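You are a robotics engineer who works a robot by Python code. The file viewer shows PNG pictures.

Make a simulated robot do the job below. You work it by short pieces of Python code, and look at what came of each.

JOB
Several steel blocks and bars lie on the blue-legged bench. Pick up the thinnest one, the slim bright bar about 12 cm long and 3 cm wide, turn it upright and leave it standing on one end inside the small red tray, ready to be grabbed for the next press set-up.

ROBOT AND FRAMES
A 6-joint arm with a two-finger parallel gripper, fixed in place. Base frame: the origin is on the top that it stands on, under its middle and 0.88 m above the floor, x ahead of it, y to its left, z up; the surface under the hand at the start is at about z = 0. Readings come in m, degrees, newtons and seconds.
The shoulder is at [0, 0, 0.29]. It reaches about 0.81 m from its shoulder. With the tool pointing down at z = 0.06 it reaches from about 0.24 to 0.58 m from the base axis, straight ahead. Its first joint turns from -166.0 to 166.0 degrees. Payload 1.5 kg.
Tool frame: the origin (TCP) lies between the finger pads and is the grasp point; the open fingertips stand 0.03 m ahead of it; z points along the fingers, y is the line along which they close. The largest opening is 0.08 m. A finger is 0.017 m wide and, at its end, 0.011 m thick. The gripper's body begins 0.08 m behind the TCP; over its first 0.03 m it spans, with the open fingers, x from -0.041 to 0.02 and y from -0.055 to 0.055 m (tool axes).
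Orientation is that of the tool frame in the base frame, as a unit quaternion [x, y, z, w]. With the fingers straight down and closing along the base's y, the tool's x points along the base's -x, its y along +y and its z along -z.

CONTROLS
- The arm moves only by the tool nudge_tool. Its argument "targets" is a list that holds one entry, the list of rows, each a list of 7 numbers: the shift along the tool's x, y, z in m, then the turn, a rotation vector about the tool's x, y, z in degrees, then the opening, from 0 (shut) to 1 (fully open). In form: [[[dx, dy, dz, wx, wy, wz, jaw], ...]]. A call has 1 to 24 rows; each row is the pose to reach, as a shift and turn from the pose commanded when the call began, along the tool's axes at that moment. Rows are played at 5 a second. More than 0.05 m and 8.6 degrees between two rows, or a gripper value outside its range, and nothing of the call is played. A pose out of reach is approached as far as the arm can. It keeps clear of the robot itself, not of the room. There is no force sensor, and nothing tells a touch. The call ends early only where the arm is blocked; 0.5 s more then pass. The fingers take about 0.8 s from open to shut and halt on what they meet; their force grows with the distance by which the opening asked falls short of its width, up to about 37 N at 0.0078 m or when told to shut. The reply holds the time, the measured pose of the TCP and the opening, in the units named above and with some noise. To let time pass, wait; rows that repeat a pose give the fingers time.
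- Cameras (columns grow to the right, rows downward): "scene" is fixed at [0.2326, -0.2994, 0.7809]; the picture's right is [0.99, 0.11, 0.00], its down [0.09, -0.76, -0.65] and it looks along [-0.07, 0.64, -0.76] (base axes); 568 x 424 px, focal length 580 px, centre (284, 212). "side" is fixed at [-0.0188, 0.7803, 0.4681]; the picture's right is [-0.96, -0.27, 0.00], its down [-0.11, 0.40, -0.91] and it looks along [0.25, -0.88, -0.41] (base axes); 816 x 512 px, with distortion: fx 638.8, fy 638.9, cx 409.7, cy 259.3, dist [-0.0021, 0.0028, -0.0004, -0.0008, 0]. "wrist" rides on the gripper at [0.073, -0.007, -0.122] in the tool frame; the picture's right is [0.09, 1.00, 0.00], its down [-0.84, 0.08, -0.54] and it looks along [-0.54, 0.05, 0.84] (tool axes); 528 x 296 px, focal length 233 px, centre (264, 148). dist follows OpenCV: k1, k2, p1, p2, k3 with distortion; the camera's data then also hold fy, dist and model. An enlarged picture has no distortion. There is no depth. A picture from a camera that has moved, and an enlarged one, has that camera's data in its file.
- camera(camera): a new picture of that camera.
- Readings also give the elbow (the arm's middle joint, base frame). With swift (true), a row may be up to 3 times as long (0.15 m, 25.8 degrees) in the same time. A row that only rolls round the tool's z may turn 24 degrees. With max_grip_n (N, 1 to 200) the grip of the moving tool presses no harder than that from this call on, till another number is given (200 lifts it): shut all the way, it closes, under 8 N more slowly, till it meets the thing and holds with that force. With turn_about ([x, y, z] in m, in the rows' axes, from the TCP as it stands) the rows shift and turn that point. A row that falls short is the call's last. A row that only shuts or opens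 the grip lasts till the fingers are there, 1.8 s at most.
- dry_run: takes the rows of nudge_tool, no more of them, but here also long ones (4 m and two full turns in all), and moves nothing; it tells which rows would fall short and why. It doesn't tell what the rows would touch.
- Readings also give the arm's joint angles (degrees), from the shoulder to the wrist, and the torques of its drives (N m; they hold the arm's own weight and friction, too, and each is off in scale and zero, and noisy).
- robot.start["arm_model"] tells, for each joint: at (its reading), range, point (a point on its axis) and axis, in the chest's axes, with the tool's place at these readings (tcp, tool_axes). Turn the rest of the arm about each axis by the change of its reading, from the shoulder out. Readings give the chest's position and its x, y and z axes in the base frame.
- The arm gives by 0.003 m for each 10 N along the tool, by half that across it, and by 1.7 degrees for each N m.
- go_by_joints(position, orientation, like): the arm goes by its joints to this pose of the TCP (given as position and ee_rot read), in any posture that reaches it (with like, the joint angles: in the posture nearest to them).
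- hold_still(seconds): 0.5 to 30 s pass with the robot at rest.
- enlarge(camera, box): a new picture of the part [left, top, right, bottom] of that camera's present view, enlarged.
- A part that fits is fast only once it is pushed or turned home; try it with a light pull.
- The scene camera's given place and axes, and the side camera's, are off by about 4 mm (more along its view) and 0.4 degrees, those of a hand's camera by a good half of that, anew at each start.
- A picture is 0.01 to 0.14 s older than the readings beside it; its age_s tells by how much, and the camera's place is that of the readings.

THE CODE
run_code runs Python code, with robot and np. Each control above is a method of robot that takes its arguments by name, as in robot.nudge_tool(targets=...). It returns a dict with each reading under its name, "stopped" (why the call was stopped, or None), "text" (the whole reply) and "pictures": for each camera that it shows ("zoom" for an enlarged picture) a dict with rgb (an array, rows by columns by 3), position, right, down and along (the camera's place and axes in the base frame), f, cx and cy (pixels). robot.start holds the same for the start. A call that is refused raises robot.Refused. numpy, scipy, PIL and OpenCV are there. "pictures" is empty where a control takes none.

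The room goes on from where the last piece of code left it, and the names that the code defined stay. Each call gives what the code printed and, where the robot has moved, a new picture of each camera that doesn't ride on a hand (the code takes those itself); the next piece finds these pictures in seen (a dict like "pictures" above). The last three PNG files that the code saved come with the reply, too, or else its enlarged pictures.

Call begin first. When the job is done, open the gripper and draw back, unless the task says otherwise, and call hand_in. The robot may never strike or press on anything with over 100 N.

Request:
begin()

```text
The code runs in /workdir/runs/start0.
t: 0.0
position: [0.3407, 0.101, 0.3529]
ee_rot: [0.0, 1.0, 0.001, 0.0]
gripper_width: 0.0799
joint angles: [-16.3, 8.3, 0.0, 88.7, -30.7, 99.9, -14.5]
joint torques: [0.21, -6.07, -0.58, -3.74, 0.11, 0.0, 0.0]
elbow: [0.0703, 0.0187, 0.5811]
chest position: [0.0, -0.0011, 0.29]
chest axes: [[1.0, 0.0002, 0.0], [-0.0002, 1.0, 0.0], [0.0, 0.0, 1.0]]
at 0 s; pictures: scene, side
```

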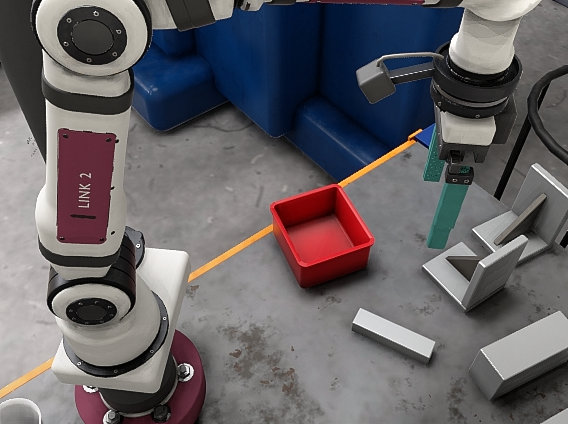

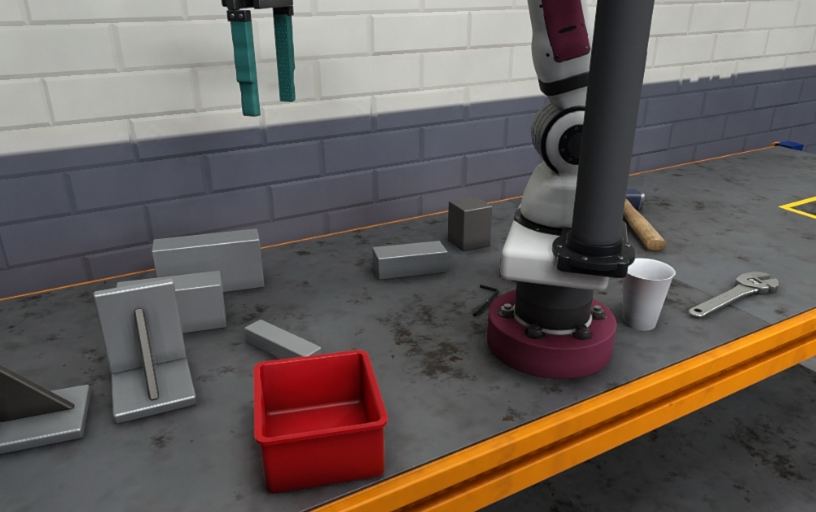

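```python
from PIL import Image
s=robot.start
for k,v in s.items():
    if k!='pictures': print(k,v)
for k,v in s['pictures'].items():
    print(k,{a:b for a,b in v.items() if a!='rgb'})
r=robot.camera(camera='wrist')
print(r['text'])
w=r['pictures']['wrist']
print({a:b for a,b in w.items() if a!='rgb'})
Image.fromarray(w['rgb']).resize((1056,592),Image.LANCZOS).save('w.png')
z=robot.enlarge(camera='scene',box=[250,160,470,400]); Image.fromarray(z['pictures']['zoom']['rgb']).save('z1.png')
print({a:b for a,b in z['pictures']['zoom'].items() if a!='rgb'}, z['pictures']['zoom']['rgb'].shape)
z2=robot.enlarge(camera='side',box=[200,290,440,500]); Image.fromarray(z2['pictures']['zoom']['rgb']).save('z2.png')
print({a:b for a,b in z2['pictures']['zoom'].items() if a!='rgb'}, z2['pictures']['zoom']['rgb'].shape)
```

```text
stopped None
text t: 0.0
position: [0.3407, 0.101, 0.3529]
ee_rot: [0.0, 1.0, 0.001, 0.0]
gripper_width: 0.0799
joint angles: [-16.3, 8.3, 0.0, 88.7, -30.7, 99.9, -14.5]
joint torques: [0.21, -6.07, -0.58, -3.74, 0.11, 0.0, 0.0]
elbow: [0.0703, 0.0187, 0.5811]
chest position: [0.0, -0.0011, 0.29]
chest axes: [[1.0, 0.0002, 0.0], [-0.0002, 1.0, 0.0], [0.0, 0.0, 1.0]]
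t 0.0
position [0.3407, 0.101, 0.3529]
ee_rot [0.0, 1.0, 0.001, 0.0]
gripper_width 0.0799
joint angles [-16.3, 8.3, 0.0, 88.7, -30.7, 99.9, -14.5]
joint torques [0.21, -6.07, -0.58, -3.74, 0.11, 0.0, 0.0]
elbow [0.0703, 0.0187, 0.5811]
chest position [0.0, -0.0011, 0.29]
chest axes [[1.0, 0.0002, 0.0], [-0.0002, 1.0, 0.0], [0.0, 0.0, 1.0]]
arm_model {'at': [-16.29, 8.28, 0.0, 88.65, -30.7, 99.86, -14.46], 'range': [[-164.0, 164.0], [-84.0, 118.0], [0.0, 0.0], [2.0, 147.0], [-164.0, 164.0], [-164.0, 164.0], [-172.0, 172.0]], 'point': [[0.0, 0.0, -0.1], [0.0, 0.0, 0.0], [0.0124, 0.0036, 0.0891], [0.07, 0.0205, 0.2926], [0.1588, 0.0464, 0.3115], [0.3403, 0.0994, 0.2885], [0.3403, 0.0995, 0.2185]], 'axis': [[0.0, 0.0, -1.0], [-0.2805, 0.9599, 0.0], [0.0, 0.0, 0.0], [-0.2805, 0.9599, 0.0], [0.9528, 0.2784, -0.1208], [0.2165, 0.839, -0.4992], [0.0008, 0.0009, -1.0]], 'slides': [False, False, False, False, False, False, False], 'tcp': [0.3404, 0.0996, 0.0635], 'tool_axes': [[-1.0, -0.0002, -0.0008], [-0.0002, 1.0, 0.0009], [0.0008, 0.0009, -1.0]]}
scene {'position': array([ 0.2326, -0.2994,  0.7809]), 'right': array([0.9936, 0.1132, 0.    ]), 'down': array([ 0.0865, -0.759 , -0.6453]), 'along': array([-0.073 ,  0.6412, -0.7639]), 'f': 579.5, 'cx': 284.0, 'cy': 212.0, 'age_s': 0.085}
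wrist {'position': array([0.2697, 0.0931, 0.4738]), 'right': array([-9.320e-02,  9.956e-01, -9.000e-04]), 'down': array([0.837 , 0.0788, 0.5413]), 'along': array([ 0.539 ,  0.0497, -0.8408]), 'f': 232.7, 'cx': 264.0, 'cy': 148.0, 'age_s': 0.092}
side {'position': array([-0.0188,  0.7803,  0.4681]), 'right': array([-0.9615, -0.2749,  0.    ]), 'down': array([-0.1135,  0.3968, -0.9109]), 'along': array([ 0.2504, -0.8758, -0.4127]), 'f': 638.8, 'cx': 409.7, 'cy': 259.3, 'fy': 638.9, 'dist': array([-0.0021,  0.0028, -0.0004, -0.0008,  0.    ]), 'model': 'radial', 'age_s': 0.084}
taken
{'position': array([0.2697, 0.0931, 0.4738]), 'right': array([-9.320e-02,  9.956e-01, -9.000e-04]), 'down': array([0.837 , 0.0788, 0.5413]), 'along': array([ 0.539 ,  0.0497, -0.8408]), 'f': 232.7, 'cx': 264.0, 'cy': 148.0, 'age_s': 0.092}
{'position': array([ 0.2326, -0.2994,  0.7809]), 'right': array([0.9936, 0.1132, 0.    ]), 'down': array([ 0.0865, -0.759 , -0.6453]), 'along': array([-0.073 ,  0.6412, -0.7639]), 'f': 1023.8, 'cx': 149.7, 'cy': 91.9, 'age_s': 0.085} (424, 568, 3)
{'position': array([-0.0188,  0.7803,  0.4681]), 'right': array([-0.9615, -0.2749,  0.    ]), 'down': array([-0.1135,  0.3968, -0.9109]), 'along': array([ 0.2504, -0.8758, -0.4127]), 'f': 1550.2, 'cx': 625.4, 'cy': -74.6, 'age_s': 0.084} (510, 816, 3)
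at 0 s; pictures: w.png, z1.png, z2.png
```

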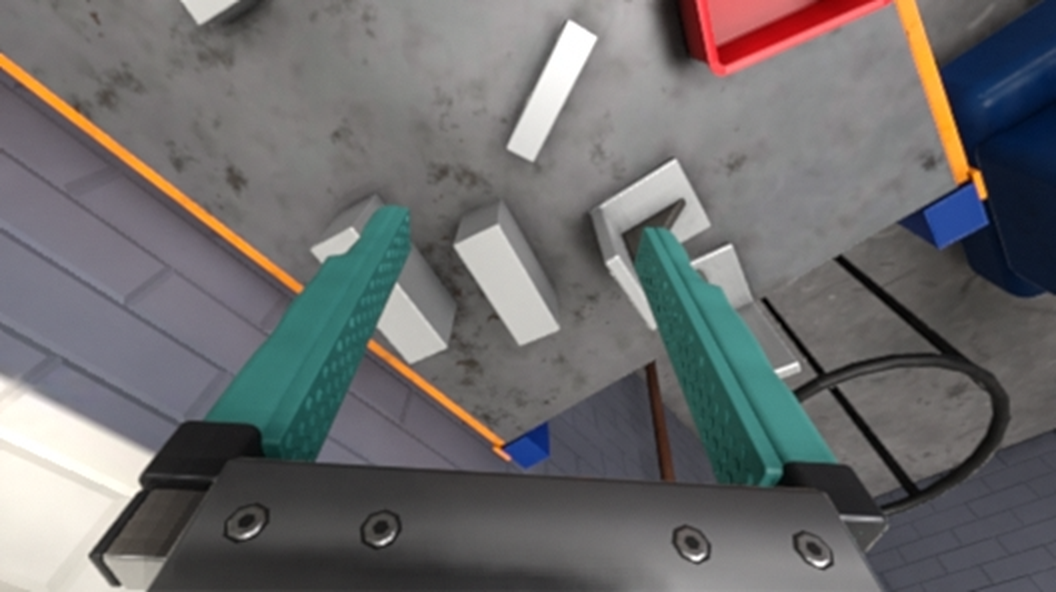

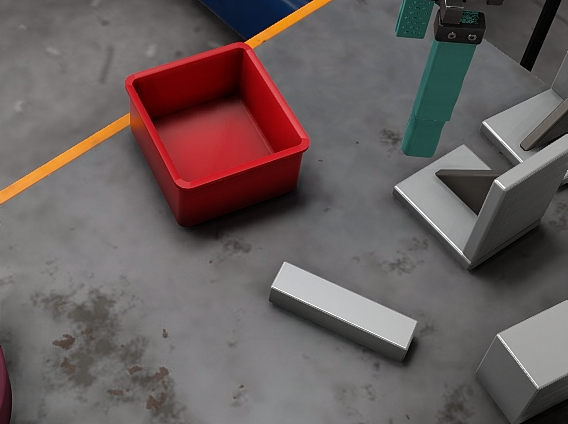

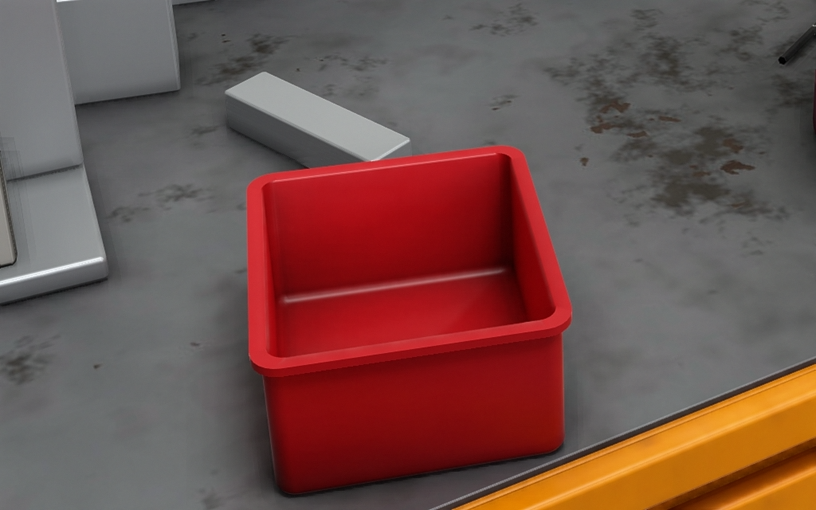

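```python
from scipy.spatial.transform import Rotation as R
np.set_printoptions(precision=4,suppress=True)
def ray(c,u,v):
    d=np.array(c['along'])+np.array(c['right'])*(u-c['cx'])/c['f']+np.array(c['down'])*(v-c['cy'])/c.get('fy',c['f'])
    return np.array(c['position']),d/np.linalg.norm(d)
def onz(c,u,v,z):
    p,d=ray(c,u,v); return p+d*(z-p[2])/d[2]
def tri(*obs):
    A=np.zeros((3,3));b=np.zeros(3);rs=[]
    for c,u,v in obs:
        p,d=ray(c,u,v);M=np.eye(3)-np.outer(d,d);A+=M;b+=M@p;rs.append((p,M))
    x=np.linalg.solve(A,b)
    return x,[round(float(np.linalg.norm(M@(x-p))),4) for p,M in rs]
def proj(c,X):
    d=np.array(X)-c['position'];zz=d@c['along']
    return np.array([c['cx']+c['f']*(d@c['right'])/zz,c['cy']+c.get('fy',c['f'])*(d@c['down'])/zz])
Z1=z['pictures']['zoom'];Z2=z2['pictures']['zoom'];W0=w
print('bar top')
print(tri((Z1,284,262),(Z2,374,162),(W0,597/2,37/2)))
print(tri((Z1,271,287),(Z2,410,140),(W0,569/2,19/2)))
print(tri((Z1,417,321),(Z2,225,92),(W0,533/2,161/2)))
print(tri((Z1,406,348),(Z2,264,71),(W0,507/2,149/2)))
print('tray rim')
print(tri((Z1,124,78),(Z2,574,317)))
print(tri((Z1,246,41),(Z2,250,371)))
print(tri((Z1,311,146),(Z2,246,177)))
print(tri((Z1,180,187),(Z2,520,145)))
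print('tray base')
print(onz(Z1,182,226,0),onz(Z1,298,190,0),onz(Z2,281,496,0),onz(Z2,564,449,0))
print('bar bottom',onz(Z1,270,301,0),onz(Z1,402,362,0),onz(Z2,226,123,0))
print('angle',onz(Z1,393,197,0),onz(Z1,470,270,0),onz(Z1,538,226,0))
print('block',onz(Z1,475,375,0),onz(seen['scene'] if 'seen' in globals() and 'scene' in seen else s['pictures']['scene'],490,401,0))
```

```text
bar top
(array([0.2943, 0.1574, 0.024 ]), [0.0031, 0.0017, 0.004])
(array([0.2842, 0.1322, 0.0241]), [0.0031, 0.0023, 0.0045])
(array([0.404 , 0.1144, 0.024 ]), [0.0032, 0.0023, 0.0045])
(array([0.3938, 0.0886, 0.0254]), [0.0033, 0.0022, 0.0044])
tray rim
(array([0.1385, 0.3088, 0.0725]), [0.0012, 0.0012])
(array([0.2478, 0.3701, 0.0701]), [0.0006, 0.0006])
(array([0.3119, 0.2523, 0.0702]), [0.0009, 0.0009])
(array([0.2013, 0.1944, 0.0718]), [0.0008, 0.0008])
tray base
[0.2047 0.2026 0.    ] [0.3075 0.2537 0.    ] [0.2454 0.3618 0.    ] [0.1437 0.3054 0.    ]
bar bottom [ 0.2861  0.1361 -0.    ] [0.3953 0.0925 0.    ] [0.4093 0.1125 0.    ]
angle [0.3944 0.2558 0.    ] [0.458 0.186 0.   ] [0.5227 0.2388 0.    ]
block [0.4535 0.0878 0.    ] [0.4798 0.0483 0.    ]
at 0 s; pictures: none, as the robot has not moved
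```

```python
from scipy.optimize import least_squares
am=s['arm_model'];CH=np.array(s['chest position'])
idx=[0,1,3,4,5,6]
AX=np.array(am['axis'])[idx];PT=np.array(am['point'])[idx]+CH;Q0=np.array(am['at'])[idx];RG=np.array(am['range'])[idx]
AX=AX/np.linalg.norm(AX,axis=1)[:,None]
T0p=np.array(am['tcp'])+CH;T0R=R.from_matrix(np.array(am['tool_axes']).T)
def fk(q,full=False):
    Rr=R.identity();t=np.zeros(3);pts=[]
    for i in range(6):
        pts.append(Rr.apply(PT[i])+t)
        Ri=R.from_rotvec(AX[i]*np.radians(q[i]-Q0[i]));ti=PT[i]-Ri.apply(PT[i])
        t=Rr.apply(ti)+t;Rr=Rr*Ri
    if full: return Rr.apply(T0p)+t,Rr*T0R,np.array(pts)
    return Rr.apply(T0p)+t,Rr*T0R
def ik(p,Rt,q0):
    def f(q):
        pp,rr=fk(q);return np.r_[pp-p,0.2*(rr*Rt.inv()).as_rotvec()]
    o=least_squares(f,np.clip(q0,RG[:,0]+.01,RG[:,1]-.01),bounds=(RG[:,0],RG[:,1]),xtol=1e-8)
    return o.x,np.linalg.norm(o.fun)
def ori(az,tilt,flip=False):
    # tool z leans toward azimuth az by tilt from straight down; unflipped: tool x toward -az side
    Rr=R.from_euler('z',az,degrees=True)*R.from_euler('y',-tilt,degrees=True)*R.from_quat([0,1,0,0])
    return Rr*R.from_euler('z',180,degrees=True) if flip else Rr
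print(ori(0,45).as_matrix())
for name,p,Rt in [('A30',[.335,.126,.033],ori(-21.5,30)),('A45',[.335,.126,.03],ori(-21.5,45)),('A45f',[.335,.126,.03],ori(-21.5,45,True)),('B35',[.355,.118,.03],ori(-21.5,-35)),
   ('rel out',[.225,.281,.08],ori(28,-50)),('rel out51',[.225,.281,.08],ori(51,-50)),('rel -62',[.225,.281,.08],ori(-62,-50)),('rel 118',[.225,.281,.08],ori(118,-50)),('rel B118',[.225,.281,.08],ori(118,50)),('rel B-62',[.225,.281,.08],ori(-62,50)),('rel B28',[.225,.281,.08],ori(28,50))]:
    q,e=ik(np.array(p),Rt,Q0);print(name,q.round(0),round(e,4),fk(q,True)[2][4])
S=s['pictures']
print('pole',tri((S['scene'],122,245),(S['side'],594,250)))
print('block top',tri((S['scene'],480,349),(S['side'],220,270)),tri((S['scene'],559,311),(S['side'],117,282)))
print('angle top',tri((S['scene'],485,268),(S['side'],173,283)),tri((S['scene'],529,240),(S['side'],95,294)))
```

```text
[[-0.7071  0.      0.7071]
 [ 0.      1.      0.    ]
 [-0.7071  0.     -0.7071]]
A30 [ -36.   40.  132. -116.   31.  156.] 0.0 [0.2303 0.1673 0.2278]
A45 [ -45.   48.  134. -129.   53.  168.] 0.0 [0.187  0.1844 0.1891]
A45f [ -45.   48.  134. -129.   53.  -12.] 0.0 [0.1869 0.1843 0.189 ]
B35 [-9. 61. 79. -7. 86. -5.] 0.0 [0.4751 0.0707 0.2143]
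rel out [-44.  67.  62. -31. 123. -30.] 0.0 [0.3772 0.3619 0.2246]
rel out51 [-51.  69.  58. -47. 130. -47.] 0.0 [0.3335 0.415  0.2246]
rel -62 [-23.  44. 121.  56.  62.   3.] 0.0 [0.306  0.1288 0.2246]
rel 118 [-72.  56.  87. -63.  94. -54.] 0.0 [0.1441 0.4332 0.2246]
rel B118 [ -24.   43.  119.   53.   62. -172.] 0.0087 [0.3111 0.1361 0.2308]
rel B-62 [-72.  56.  87. -63.  94. 126.] 0.0 [0.1442 0.4332 0.2246]
rel B28 [-70.  38. 147.  57. -63.  22.] 0.0 [0.0728 0.2001 0.2247]
pole (array([-0.0298,  0.119 ,  0.1906]), [0.0069, 0.0069])
block top (array([0.451 , 0.0813, 0.0872]), [0.0039, 0.0039]) (array([0.5643, 0.1519, 0.0867]), [0.0034, 0.0034])
angle top (array([0.4551, 0.1856, 0.119 ]), [0.0019, 0.0019]) (array([0.5223, 0.2403, 0.1215]), [0.0016, 0.0016])
at 0 s; pictures: none, as the robot has not moved
```

```python
from scipy.spatial.transform import Slerp
rng=np.random.default_rng(0)
def allik(p,Rt,n=30):
    out=[]
    for i in range(n):
        q0=np.r_[-np.degrees(np.arctan2(p[1],p[0])),40,100,rng.uniform(-160,160,3)]
        q,e=ik(np.array(p),Rt,q0)
        if e<1e-4 and not any(np.abs(q-o).max()<2 for o in out): out.append(q)
    return out
def follow(q,way,n=8,show=True):
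    for (p0,r0),(p1,r1) in zip(way[:-1],way[1:]):
        sl=Slerp([0,1],R.concatenate([r0,r1]));emax=0;dq=0
        for t in np.linspace(0,1,n+1)[1:]:
            qn,e=ik(np.array(p0)*(1-t)+np.array(p1)*t,sl(t),q);emax=max(emax,e);dq=max(dq,np.abs(qn-q).max());q=qn
        if show: print('   ',q.round(0),round(emax,4),round(dq))
    return q
for flip,a in [(True,40),(False,25)]:
    way=[([.321,.132,.031],ori(-21.5,a,flip)),([.34,.125,.18],ori(-21.5,a,flip)),([.34,.125,.22],ori(-21.5,0,flip)),([.30,.16,.22],ori(-21.5,a-90,flip)),([.225,.281,.2],ori(28,a-90,flip)),([.225,.281,.088],ori(28,a-90,flip))]
    for q in allik(*way[0],n=16):
        print(flip,q.round(0));follow(q,way)
```

```text
True [ -45.   44.  135.   79.  -46. -168.]
    [ -41.   18.  147.   76.  -48. -172.] 0.0529 4
    [ -20.   16.  107.  -18.   67. -157.] 0.0723 94
    [ -16.   34.   90.  -10.  108. -172.] 0.0587 7
    [ -50.   38.   87.  -22.  103. -172.] 0.1083 4
    [ -50.   52.   85.  -19.   91. -172.] 0.106 2
True [ -45.   44.  135. -125.   46.  -13.]
    [-41.  14. 135. -86.  42. -63.] 0.0 8
    [ -20.   16.  107.  -18.   67. -157.] 0.0 15
    [ -16.   34.   90.  -10.  108. -172.] 0.0587 7
    [ -50.   38.   87.  -22.  103. -172.] 0.1083 4
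    [ -50.   52.   85.  -19.   91. -172.] 0.106 2
False [ -36.   39.  132. -108.   25.  151.]
    [-33.  12. 127. -50.  37.  78.] 0.0 11
    [-20.  16. 107. -18.  67.  23.] 0.0 10
    [-10.  51.  75. -29. 147. -32.] 0.0 11
    [-43.  59.  61. -58. 164. -59.] 0.0236 6
    [-43.  79.  45. -59. 164. -60.] 0.02 3
False [-36.  39. 132.  85. -25. -17.]
    [-33.  12. 127. 149. -37. -83.] 0.0 10
    [-30.  10. 124. 164. -43. -96.] 0.0741 9
    [-37.  13. 135. 164. -27. -92.] 0.2868 3
    [ -58.   28.  118.  164.  -59. -128.] 0.2862 6
    [ -55.   42.  116.  164.  -47. -130.] 0.2619 2
at 0 s; pictures: none, as the robot has not moved
```

```python
cmd={'p':np.array(s['position']),'R':R.from_quat(s['ee_rot']),'jaw':1.0}
last={}
def rows_to(p,Rt,jaw=None,step=0.03,ang=6,smooth=True):
    p=np.array(p,float);j=cmd['jaw'] if jaw is None else jaw
    dp=cmd['R'].inv().apply(p-cmd['p']);rv=(cmd['R'].inv()*Rt).as_rotvec(degrees=True)
    n=max(np.linalg.norm(dp)/step,np.linalg.norm(rv)/ang)
    n=int(np.ceil(n*(1.5 if smooth else 1)));n=max(n,2)
    assert n<=24,n
    ts=np.linspace(0,1,n+1)[1:]
    if smooth: ts=ts*ts*(3-2*ts)
    return [[*map(float,dp*t),*map(float,rv*t),float(j)] for t in ts]
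def show(r):
    Rm=R.from_quat(r['ee_rot'])
    print('t',r['t'],'p',r['position'],'err mm',((np.array(r['position'])-cmd['p'])*1000).round(1),'rot err',(Rm*cmd['R'].inv()).as_rotvec(degrees=True).round(2),'w',r['gripper_width'],'stopped',r['stopped'])
    print('  q',r['joint angles'],'tau',r['joint torques'])
def move(p,Rt=None,jaw=None,step=0.03,ang=6,smooth=True,quiet=False,**kw):
    Rt=cmd['R'] if Rt is None else Rt
    rows=rows_to(p,Rt,jaw,step,ang,smooth)
    r=robot.nudge_tool(targets=[rows],**kw)
    cmd['p']=np.array(p,float);cmd['R']=Rt
    if jaw is not None: cmd['jaw']=jaw
    last['r']=r
    if not quiet or r['stopped']: show(r)
    if r['stopped']: print(r['text']); raise RuntimeError('stopped')
    return r
def wrist(name='w.png',k=2):
    c=robot.camera(camera='wrist')['pictures']['wrist']
    Image.fromarray(c['rgb']).resize((528*k,296*k),Image.LANCZOS).save(name);return c
def zoom(cam,box,name):
    c=robot.enlarge(camera=cam,box=[int(b) for b in box])['pictures']['zoom'];Image.fromarray(c['rgb']).save(name);return c
a=27
way=[([.321,.132,.035],ori(-21.5,a)),([.33,.13,.18],ori(-21.5,a)),([.33,.13,.21],ori(-21.5,0)),([.28,.17,.21],ori(-21.5,a-90)),([.225,.281,.2],ori(-62,a-90)),([.225,.281,.088],ori(-62,a-90))]
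q,e=ik(np.array(way[0][0]),way[0][1],np.array([-36,39,132,-108,25,151.]));print(q,e);follow(q,way)
d=robot.dry_run(targets=[rows_to([.34,.13,.2],ori(-21.5,0))]);print(d['text'])
r=move([.34,.13,.2],ori(-21.5,0))
print(r['text'], list(r['pictures']))
W1=wrist()
```

```text
[ -37.0571   38.2079  132.6661 -110.3409   27.1705  153.2607] 4.608893774381093e-09
    [-36.  11. 129. -55.  37.  85.] 0.0 10
    [-22.  15. 110. -17.  64.  26.] 0.0 10
    [-12.  48.  82. -20. 135. -24.] 0.0 9
    [-18.  30. 121.  44.  84.   5.] 0.0 9
    [-18.  50. 118.  53.  77.  -9.] 0.0 3
every row is in reach
t 2.1 p [0.338, 0.1301, 0.2004] err mm [-2.   0.1  0.4] rot err [-0.23  0.04 -0.18] w 0.0799 stopped None
  q [-21.0, 17.8, 0.0, 108.2, -17.5, 63.5, 25.7] tau [0.33, -7.56, -0.48, -3.14, 0.2, -0.13, -0.05]
t: 2.1
position: [0.338, 0.1301, 0.2004]
ee_rot: [0.188, 0.982, -0.002, 0.0]
gripper_width: 0.0799
joint angles: [-21.0, 17.8, 0.0, 108.2, -17.5, 63.5, 25.7]
joint torques: [0.33, -7.56, -0.48, -3.14, 0.2, -0.13, -0.05]
elbow: [0.1141, 0.0437, 0.5651]
joints allow a turn about the tool's z of: [140.0, -190.0]
chest position: [0.0, -0.0011, 0.29]
chest axes: [[1.0, 0.0, 0.0], [0.0, 1.0, 0.0], [0.0, 0.0, 1.0]] []
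at 2 s; pictures: scene, side, w.png
```

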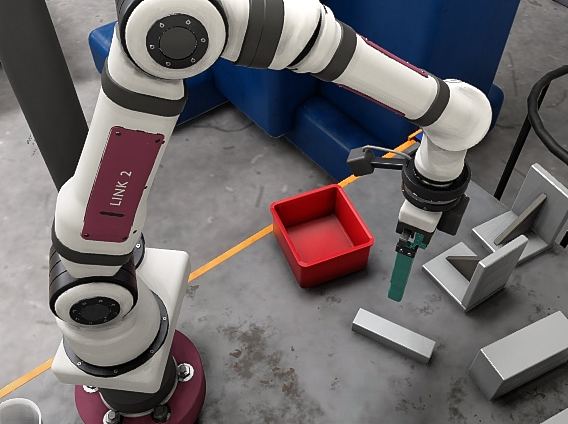

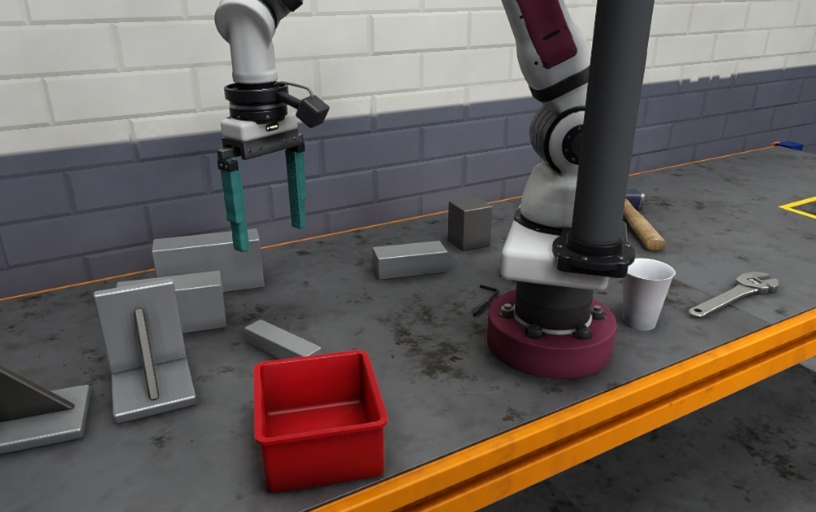

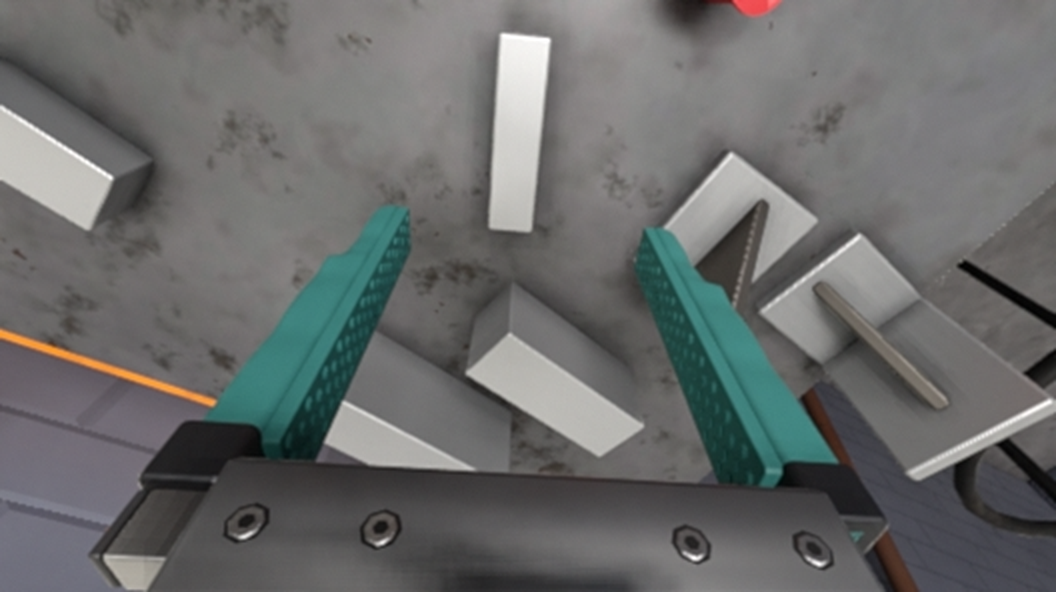

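```python
A1=zoom('wrist',[160,5,360,125],'a1.png')
print(A1['rgb'].shape,A1['f'])
for u,v in [(501,33),(551,37),(532,232),(488,229)]: print(onz(W1,u/2,v/2,0.024))
Zs=zoom('scene',[340,200,470,300],'a2.png')
r=move([.30,.14,.13],ori(-21.5,20))
W2=wrist()
```

```text
(296, 528, 3) 573.9
[0.2825 0.1307 0.024 ]
[0.2922 0.1568 0.024 ]
[0.4033 0.1135 0.024 ]
[0.3926 0.0848 0.024 ]
t 3.8 p [0.2992, 0.1381, 0.1312] err mm [-0.8 -1.9  1.2] rot err [ 0.09 -0.05  0.34] w 0.0799 stopped None
  q [-36.0, 16.7, 0.0, 132.9, -49.4, 29.2, 87.3] tau [0.6, -6.24, -0.55, -2.05, 0.04, -0.14, -0.02]
at 4 s; pictures: scene, side, a1.png, a2.png, w.png
```

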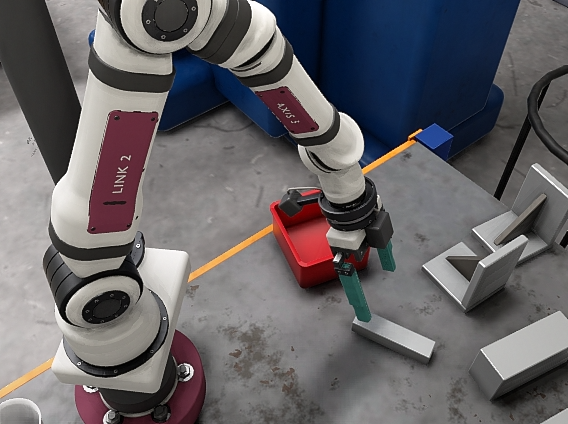

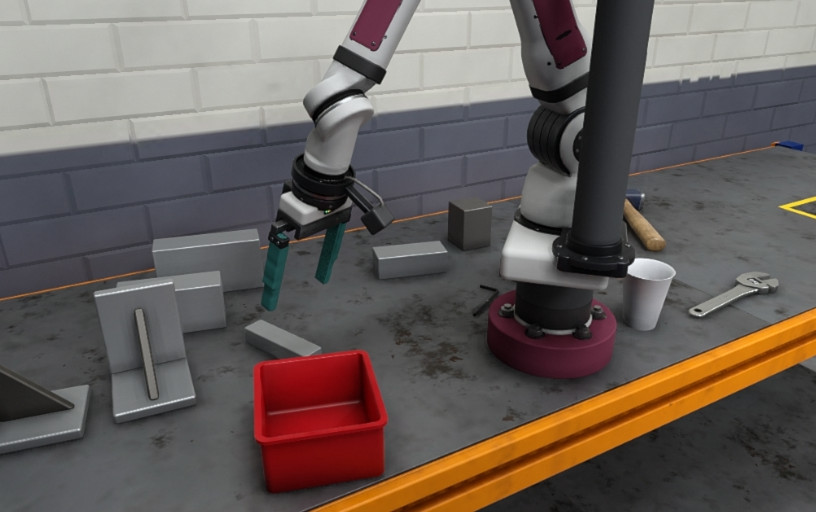

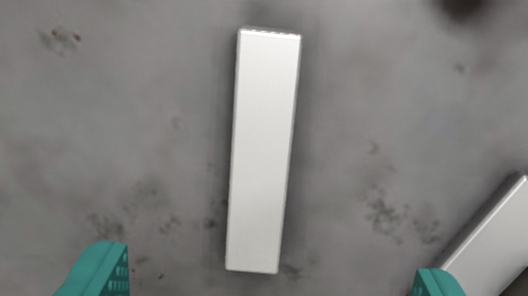

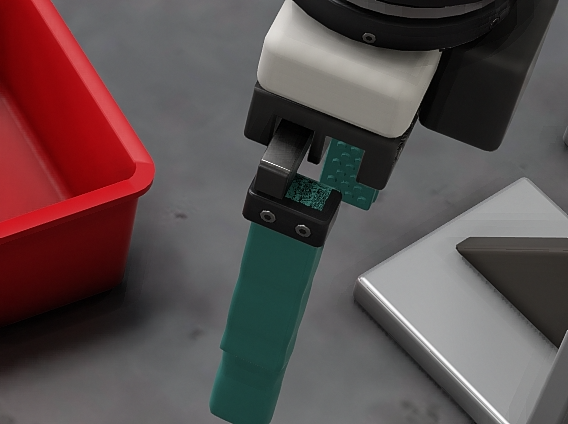

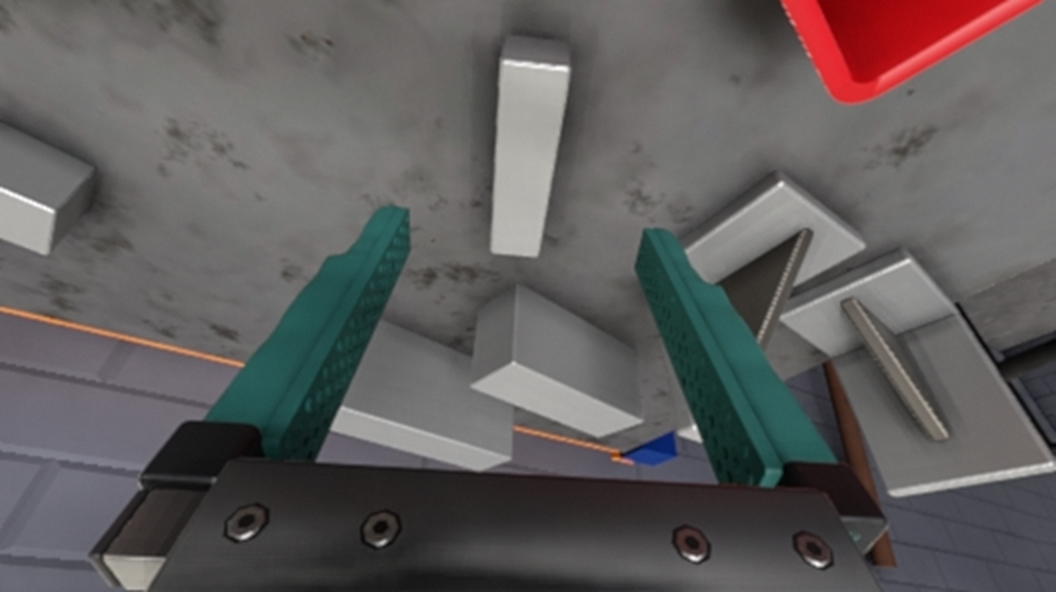

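```python
A2=zoom('wrist',[160,10,360,140],'a1.png')
S2=zoom('side',[240,150,420,320],'a2.png')
S1=zoom('scene',[265,170,405,335],'a3.png')
for (u,v),(u2,v2) in zip([(501,33),(551,37),(532,232),(488,229)],[(501,58),(571,65),(538,257),(491,253)]): print(tri((W1,u/2,v/2),(W2,u2/2,v2/2)),onz(W2,u2/2,v2/2,0.024))
print('near bottom',onz(W2,506/2,35/2,0),onz(W2,569/2,41/2,0))
r=last['r'];Pm=np.array(r['position']);Rm=R.from_quat(r['ee_rot'])
for y in (-.04,.04):
    print([ (2*proj(W2,Pm+Rm.apply([x,y,.03]))).round(0) for x in (.0085,-.0085)])
print('cam in tool',Rm.inv().apply(W2['position']-Pm))
```

```text
(array([0.2822, 0.1302, 0.0251]), [0.0006, 0.0006]) [0.2825 0.1293 0.024 ]
(array([0.2921, 0.1569, 0.026 ]), [0.0001, 0.0001]) [0.2931 0.1568 0.024 ]
(array([0.4017, 0.1135, 0.0275]), [0.0005, 0.0005]) [0.4052 0.112  0.024 ]
(array([0.3915, 0.0857, 0.0268]), [0.0002, 0.0002]) [0.3944 0.0846 0.024 ]
near bottom [0.2839 0.1296 0.    ] [0.294  0.1564 0.    ]
[array([409., 202.]), array([411., 247.])]
[array([641., 222.]), array([630., 265.])]
cam in tool [ 0.0704 -0.0053 -0.1206]
at 4 s; pictures: a1.png, a2.png, a3.png
```

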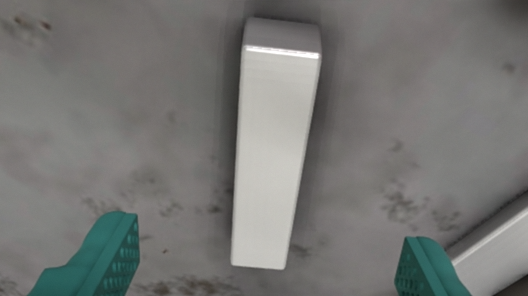

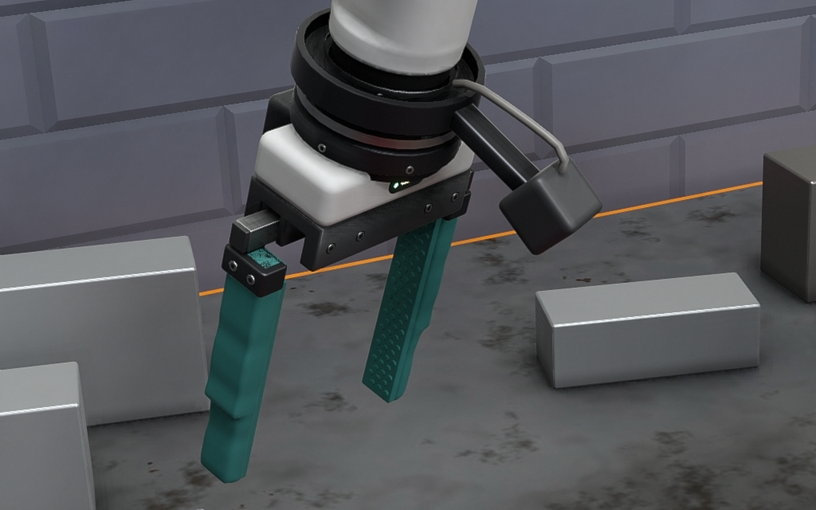

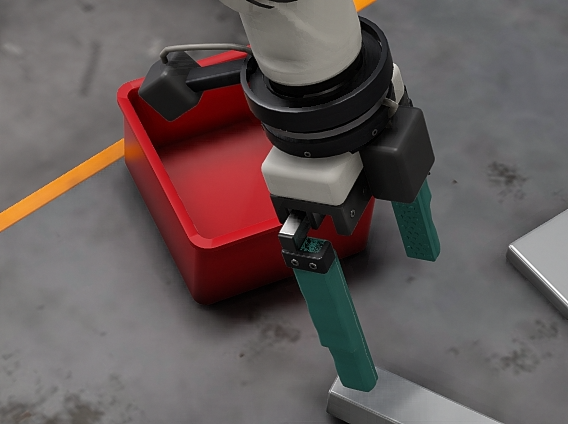

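```python
AZ=-21.9;e=np.array([np.cos(np.radians(AZ)),np.sin(np.radians(AZ)),0]);nn=np.array([-e[1],e[0],0])
BC=np.array([.3412,.1219,0]);G=BC-0.020*e+[0,0,.034];RG_=ori(AZ,27)
r=move(G+[0,0,.035],RG_,step=.02,ang=4)
W3=wrist()
S2=zoom('side',[220,220,420,390],'a2.png')
S1=zoom('scene',[265,200,445,380],'a3.png')
```

```text
t 5.3 p [0.3224, 0.1285, 0.0679] err mm [-0.2 -0.9 -1.1] rot err [ 0.   -0.08  0.1 ] w 0.0799 stopped None
  q [-36.2, 31.1, 0.0, 133.9, -97.2, 26.3, 138.8] tau [0.1, -6.53, -0.46, -1.18, -0.04, 0.22, 0.01]
at 5 s; pictures: scene, side, w.png, a2.png, a3.png
```

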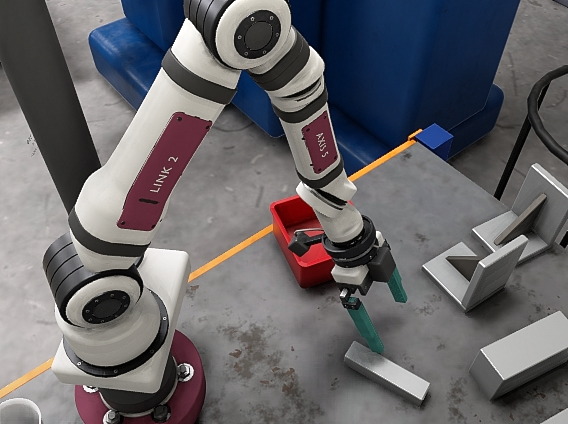

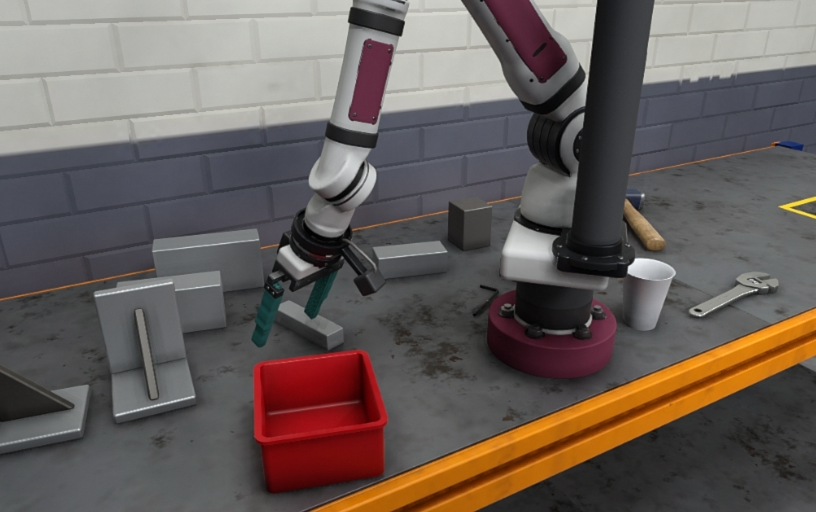

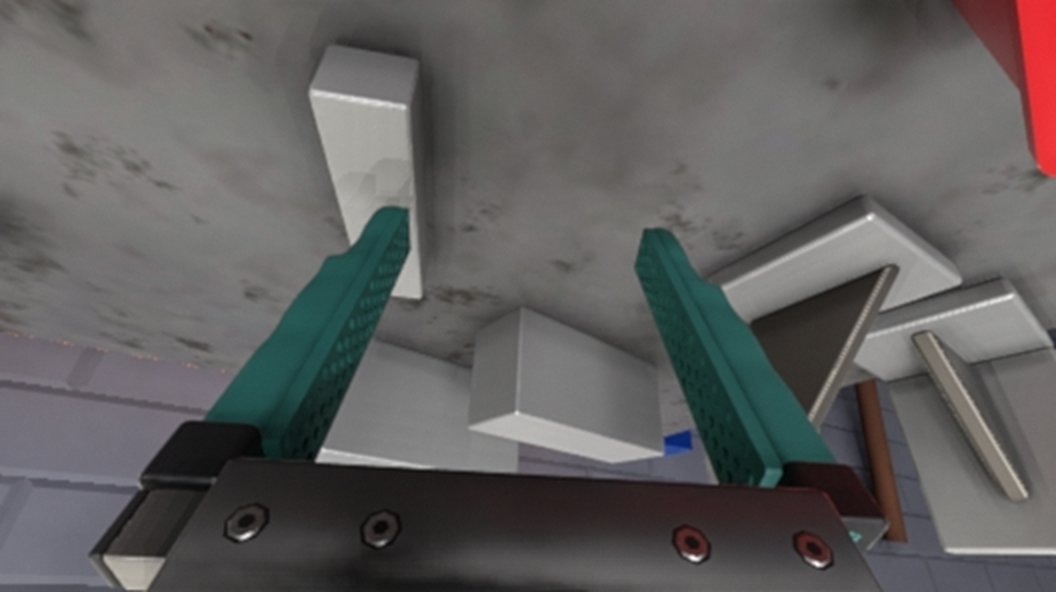

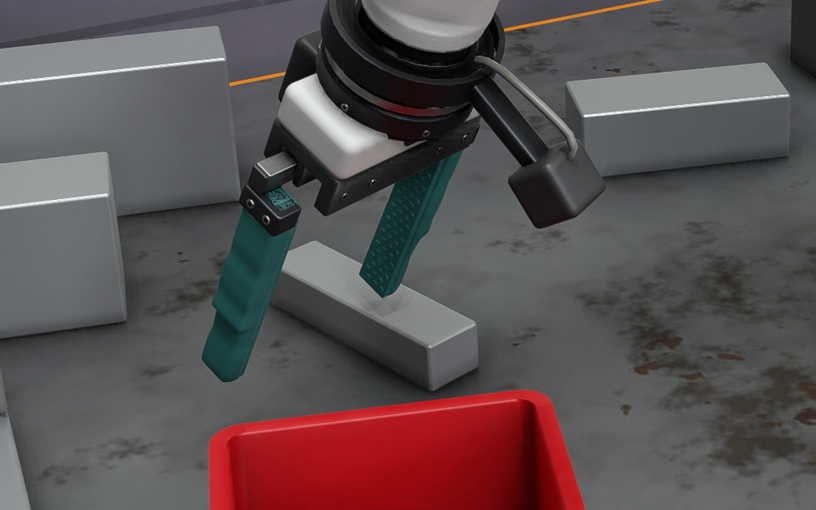

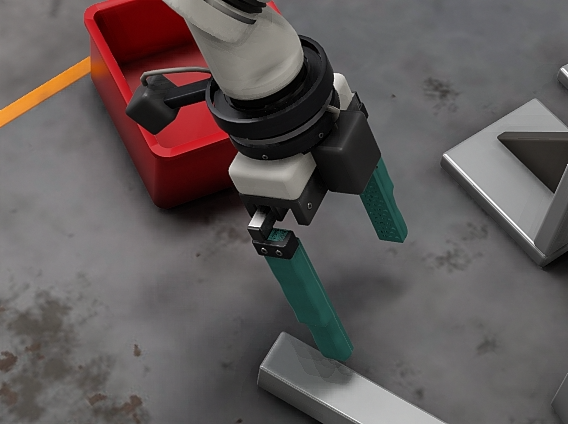

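```python
print('now',[onz(W3,u/2,v/2,0.025) for u,v in [(309,91),(410,105),(422,298)]])
r=move([.295,.09,.12],ori(AZ,20),step=.02,ang=4) if False else move(cmd['p']+[0,0,.04],step=.02)
r=move([.29,.09,.125],ori(-25,20),step=.02,ang=4)
W4=wrist('w0.png')
r=robot.hold_still(seconds=2)
W5=wrist()
A2=zoom('wrist',[160,10,360,140],'a1.png')
```

```text
now [array([0.2745, 0.0753, 0.025 ]), array([0.2868, 0.102 , 0.025 ]), array([0.3937, 0.0484, 0.025 ])]
t 6.6 p [0.3233, 0.1274, 0.1097] err mm [ 0.7 -2.   0.7] rot err [ 0.   -0.08  0.1 ] w 0.0799 stopped None
  q [-35.8, 22.7, 0.0, 134.1, -78.7, 27.7, 117.6] tau [-0.32, -6.07, -0.46, -1.85, -0.13, 0.2, 0.05]
t 8.0 p [0.291, 0.088, 0.1251] err mm [ 1.  -2.   0.1] rot err [0.19 0.03 0.06] w 0.0799 stopped None
  q [-28.5, 13.6, 0.0, 140.1, -55.9, 24.4, 93.4] tau [-0.04, -4.86, -0.59, -2.31, 0.04, 0.01, -0.04]
at 10 s; pictures: scene, side, w0.png, w.png, a1.png
```

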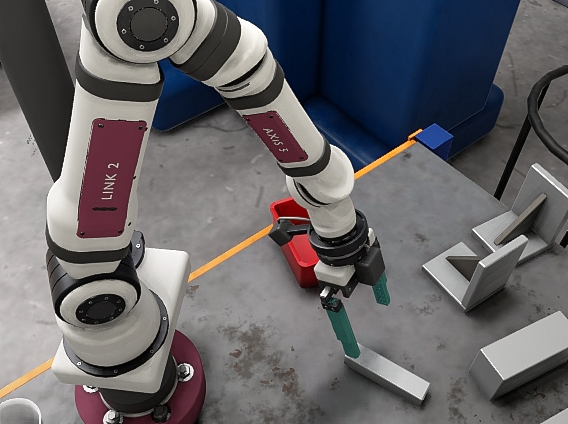

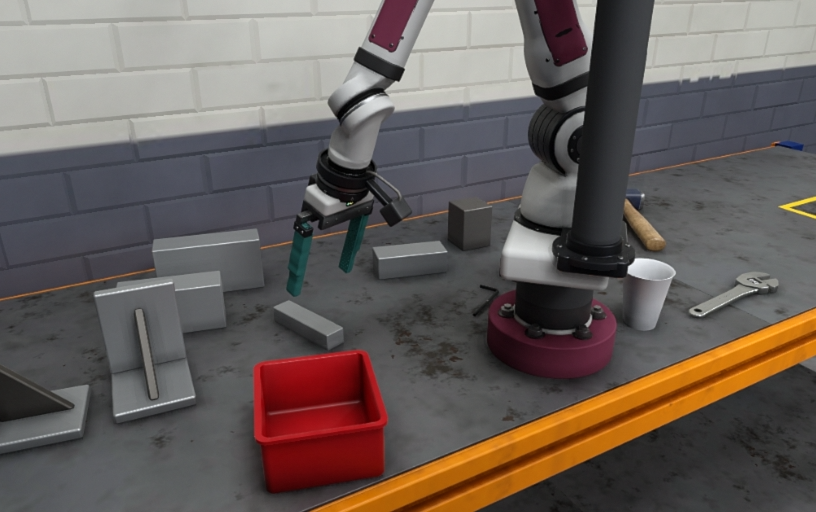

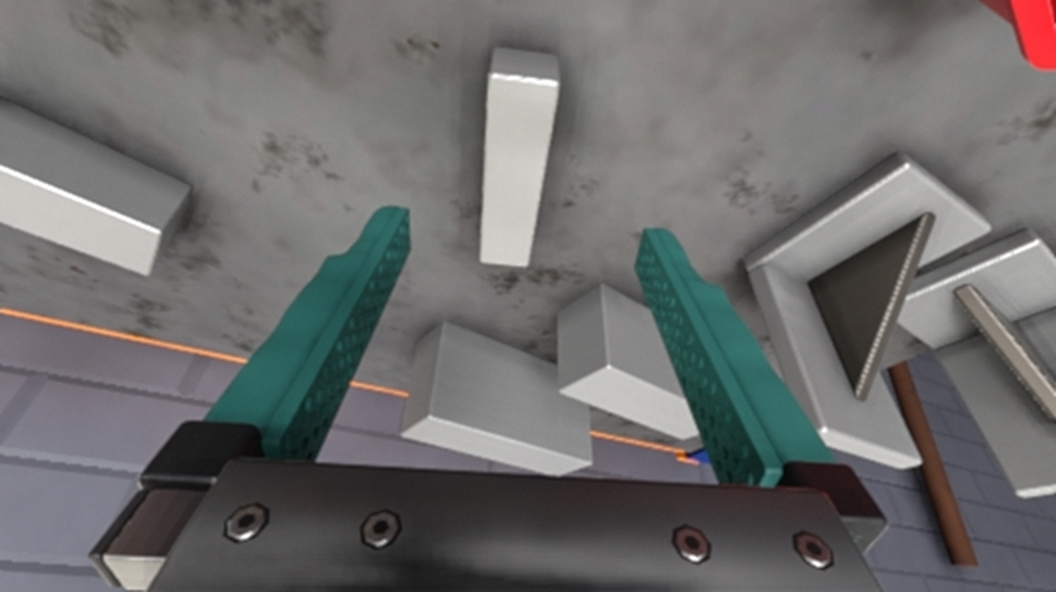

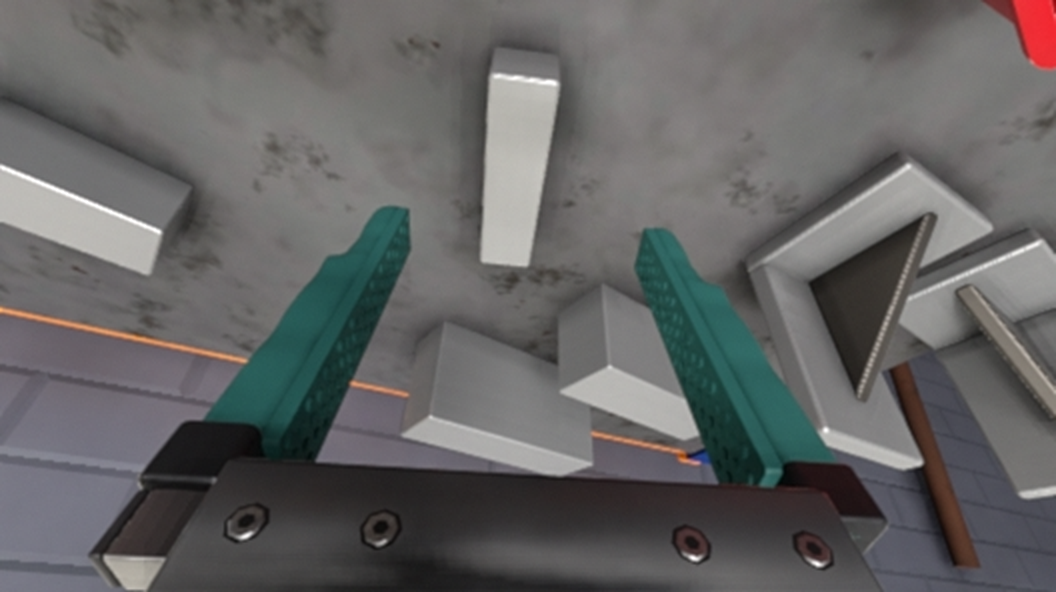

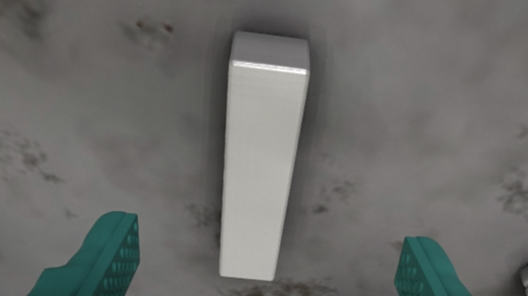

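```python
C=np.array([onz(A2,u,v,0.026) for u,v in [(229,61),(310,70),(274,281),(219,275)]]);print(C)
d=(C[2]+C[3]-C[0]-C[1])/2;AZ=np.degrees(np.arctan2(d[1],d[0]));print(C.mean(0),AZ,np.linalg.norm(d),np.linalg.norm(C[0]-C[1]),np.linalg.norm(C[2]-C[3]))
e=np.array([np.cos(np.radians(AZ)),np.sin(np.radians(AZ)),0]);nn=np.array([-e[1],e[0],0])
BC=C.mean(0)*[1,1,0]-0.001*e;G=BC-0.020*e+[0,0,.034];RG_=ori(AZ,27)
q,er=ik(G,RG_,np.array([-36,39,132,-108,25,151.]));print(G,q,er)
print(robot.dry_run(targets=[rows_to(G,RG_)])['text'])
r=move(G+[0,0,.035],RG_,step=.02,ang=4)
W3=wrist()
S2=zoom('side',[220,220,420,390],'a2.png')
```

```text
[[0.2725 0.0748 0.026 ]
 [0.2851 0.1014 0.026 ]
 [0.3914 0.0492 0.026 ]
 [0.3777 0.0228 0.026 ]]
[0.3317 0.0621 0.026 ] -26.243673309663947 0.11793117176681064 0.02943648708279092 0.029753832785381545
[0.3128 0.0713 0.034 ] [ -28.0118   36.8252  139.732  -127.2378   29.1124  166.026 ] 2.812608949935115e-10
every row is in reach
t 11.5 p [0.3136, 0.0701, 0.0689] err mm [ 0.8 -1.2 -0.1] rot err [-0.09  0.18  0.05] w 0.0799 stopped None
  q [-27.5, 28.5, 0.0, 140.8, -111.1, 25.8, 149.7] tau [0.46, -6.62, -0.58, -0.7, -0.02, 0.3, 0.02]
at 11 s; pictures: scene, side, w.png, a2.png
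```

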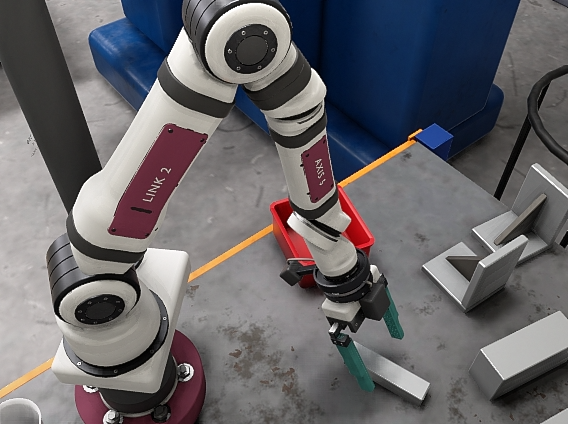

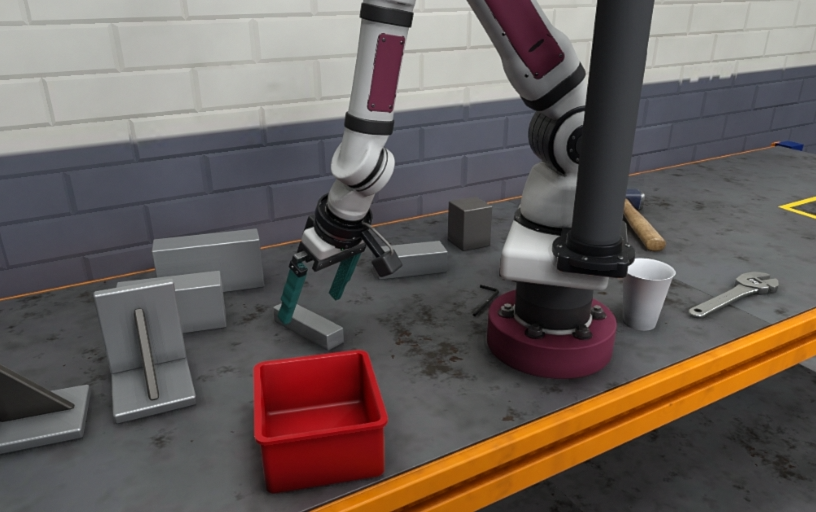

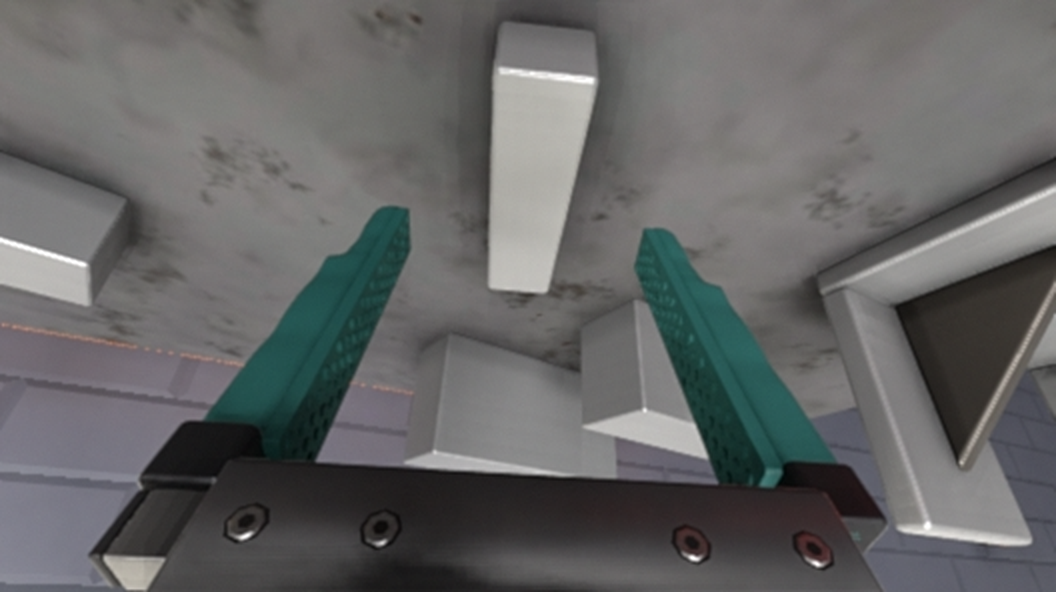

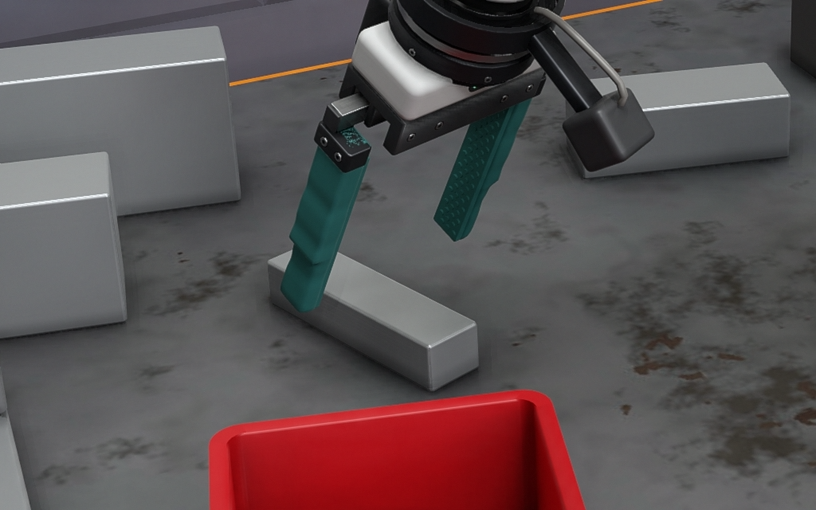

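```python
C=np.array([onz(W3,u/2,v/2,0.026) for u,v in [(494,67),(598,78),(548,293),(488,289)]]);print(C,C.mean(0))
d=(C[2]+C[3]-C[0]-C[1])/2;print(np.degrees(np.arctan2(d[1],d[0])),np.linalg.norm(d))
r=move(G+[0,0,.001],RG_,step=.01,ang=4)
W3=wrist()
S2=zoom('side',[250,250,390,370],'a2.png')
S1=zoom('scene',[320,320,440,420],'a3.png')
```

```text
[[0.2698 0.0767 0.026 ]
 [0.2823 0.1021 0.026 ]
 [0.3863 0.0513 0.026 ]
 [0.3742 0.0247 0.026 ]] [0.3282 0.0637 0.026 ]
-26.267543124007336 0.11622798539982866
t 13.2 p [0.3136, 0.0692, 0.0365] err mm [ 0.8 -2.1  1.5] rot err [-0.09  0.18  0.05] w 0.0799 stopped None
  q [-27.5, 36.3, 0.0, 140.0, -127.0, 28.9, 165.2] tau [-0.4, -6.67, -0.56, -0.31, 0.02, 0.42, 0.0]
at 13 s; pictures: scene, side, w.png, a2.png, a3.png
```

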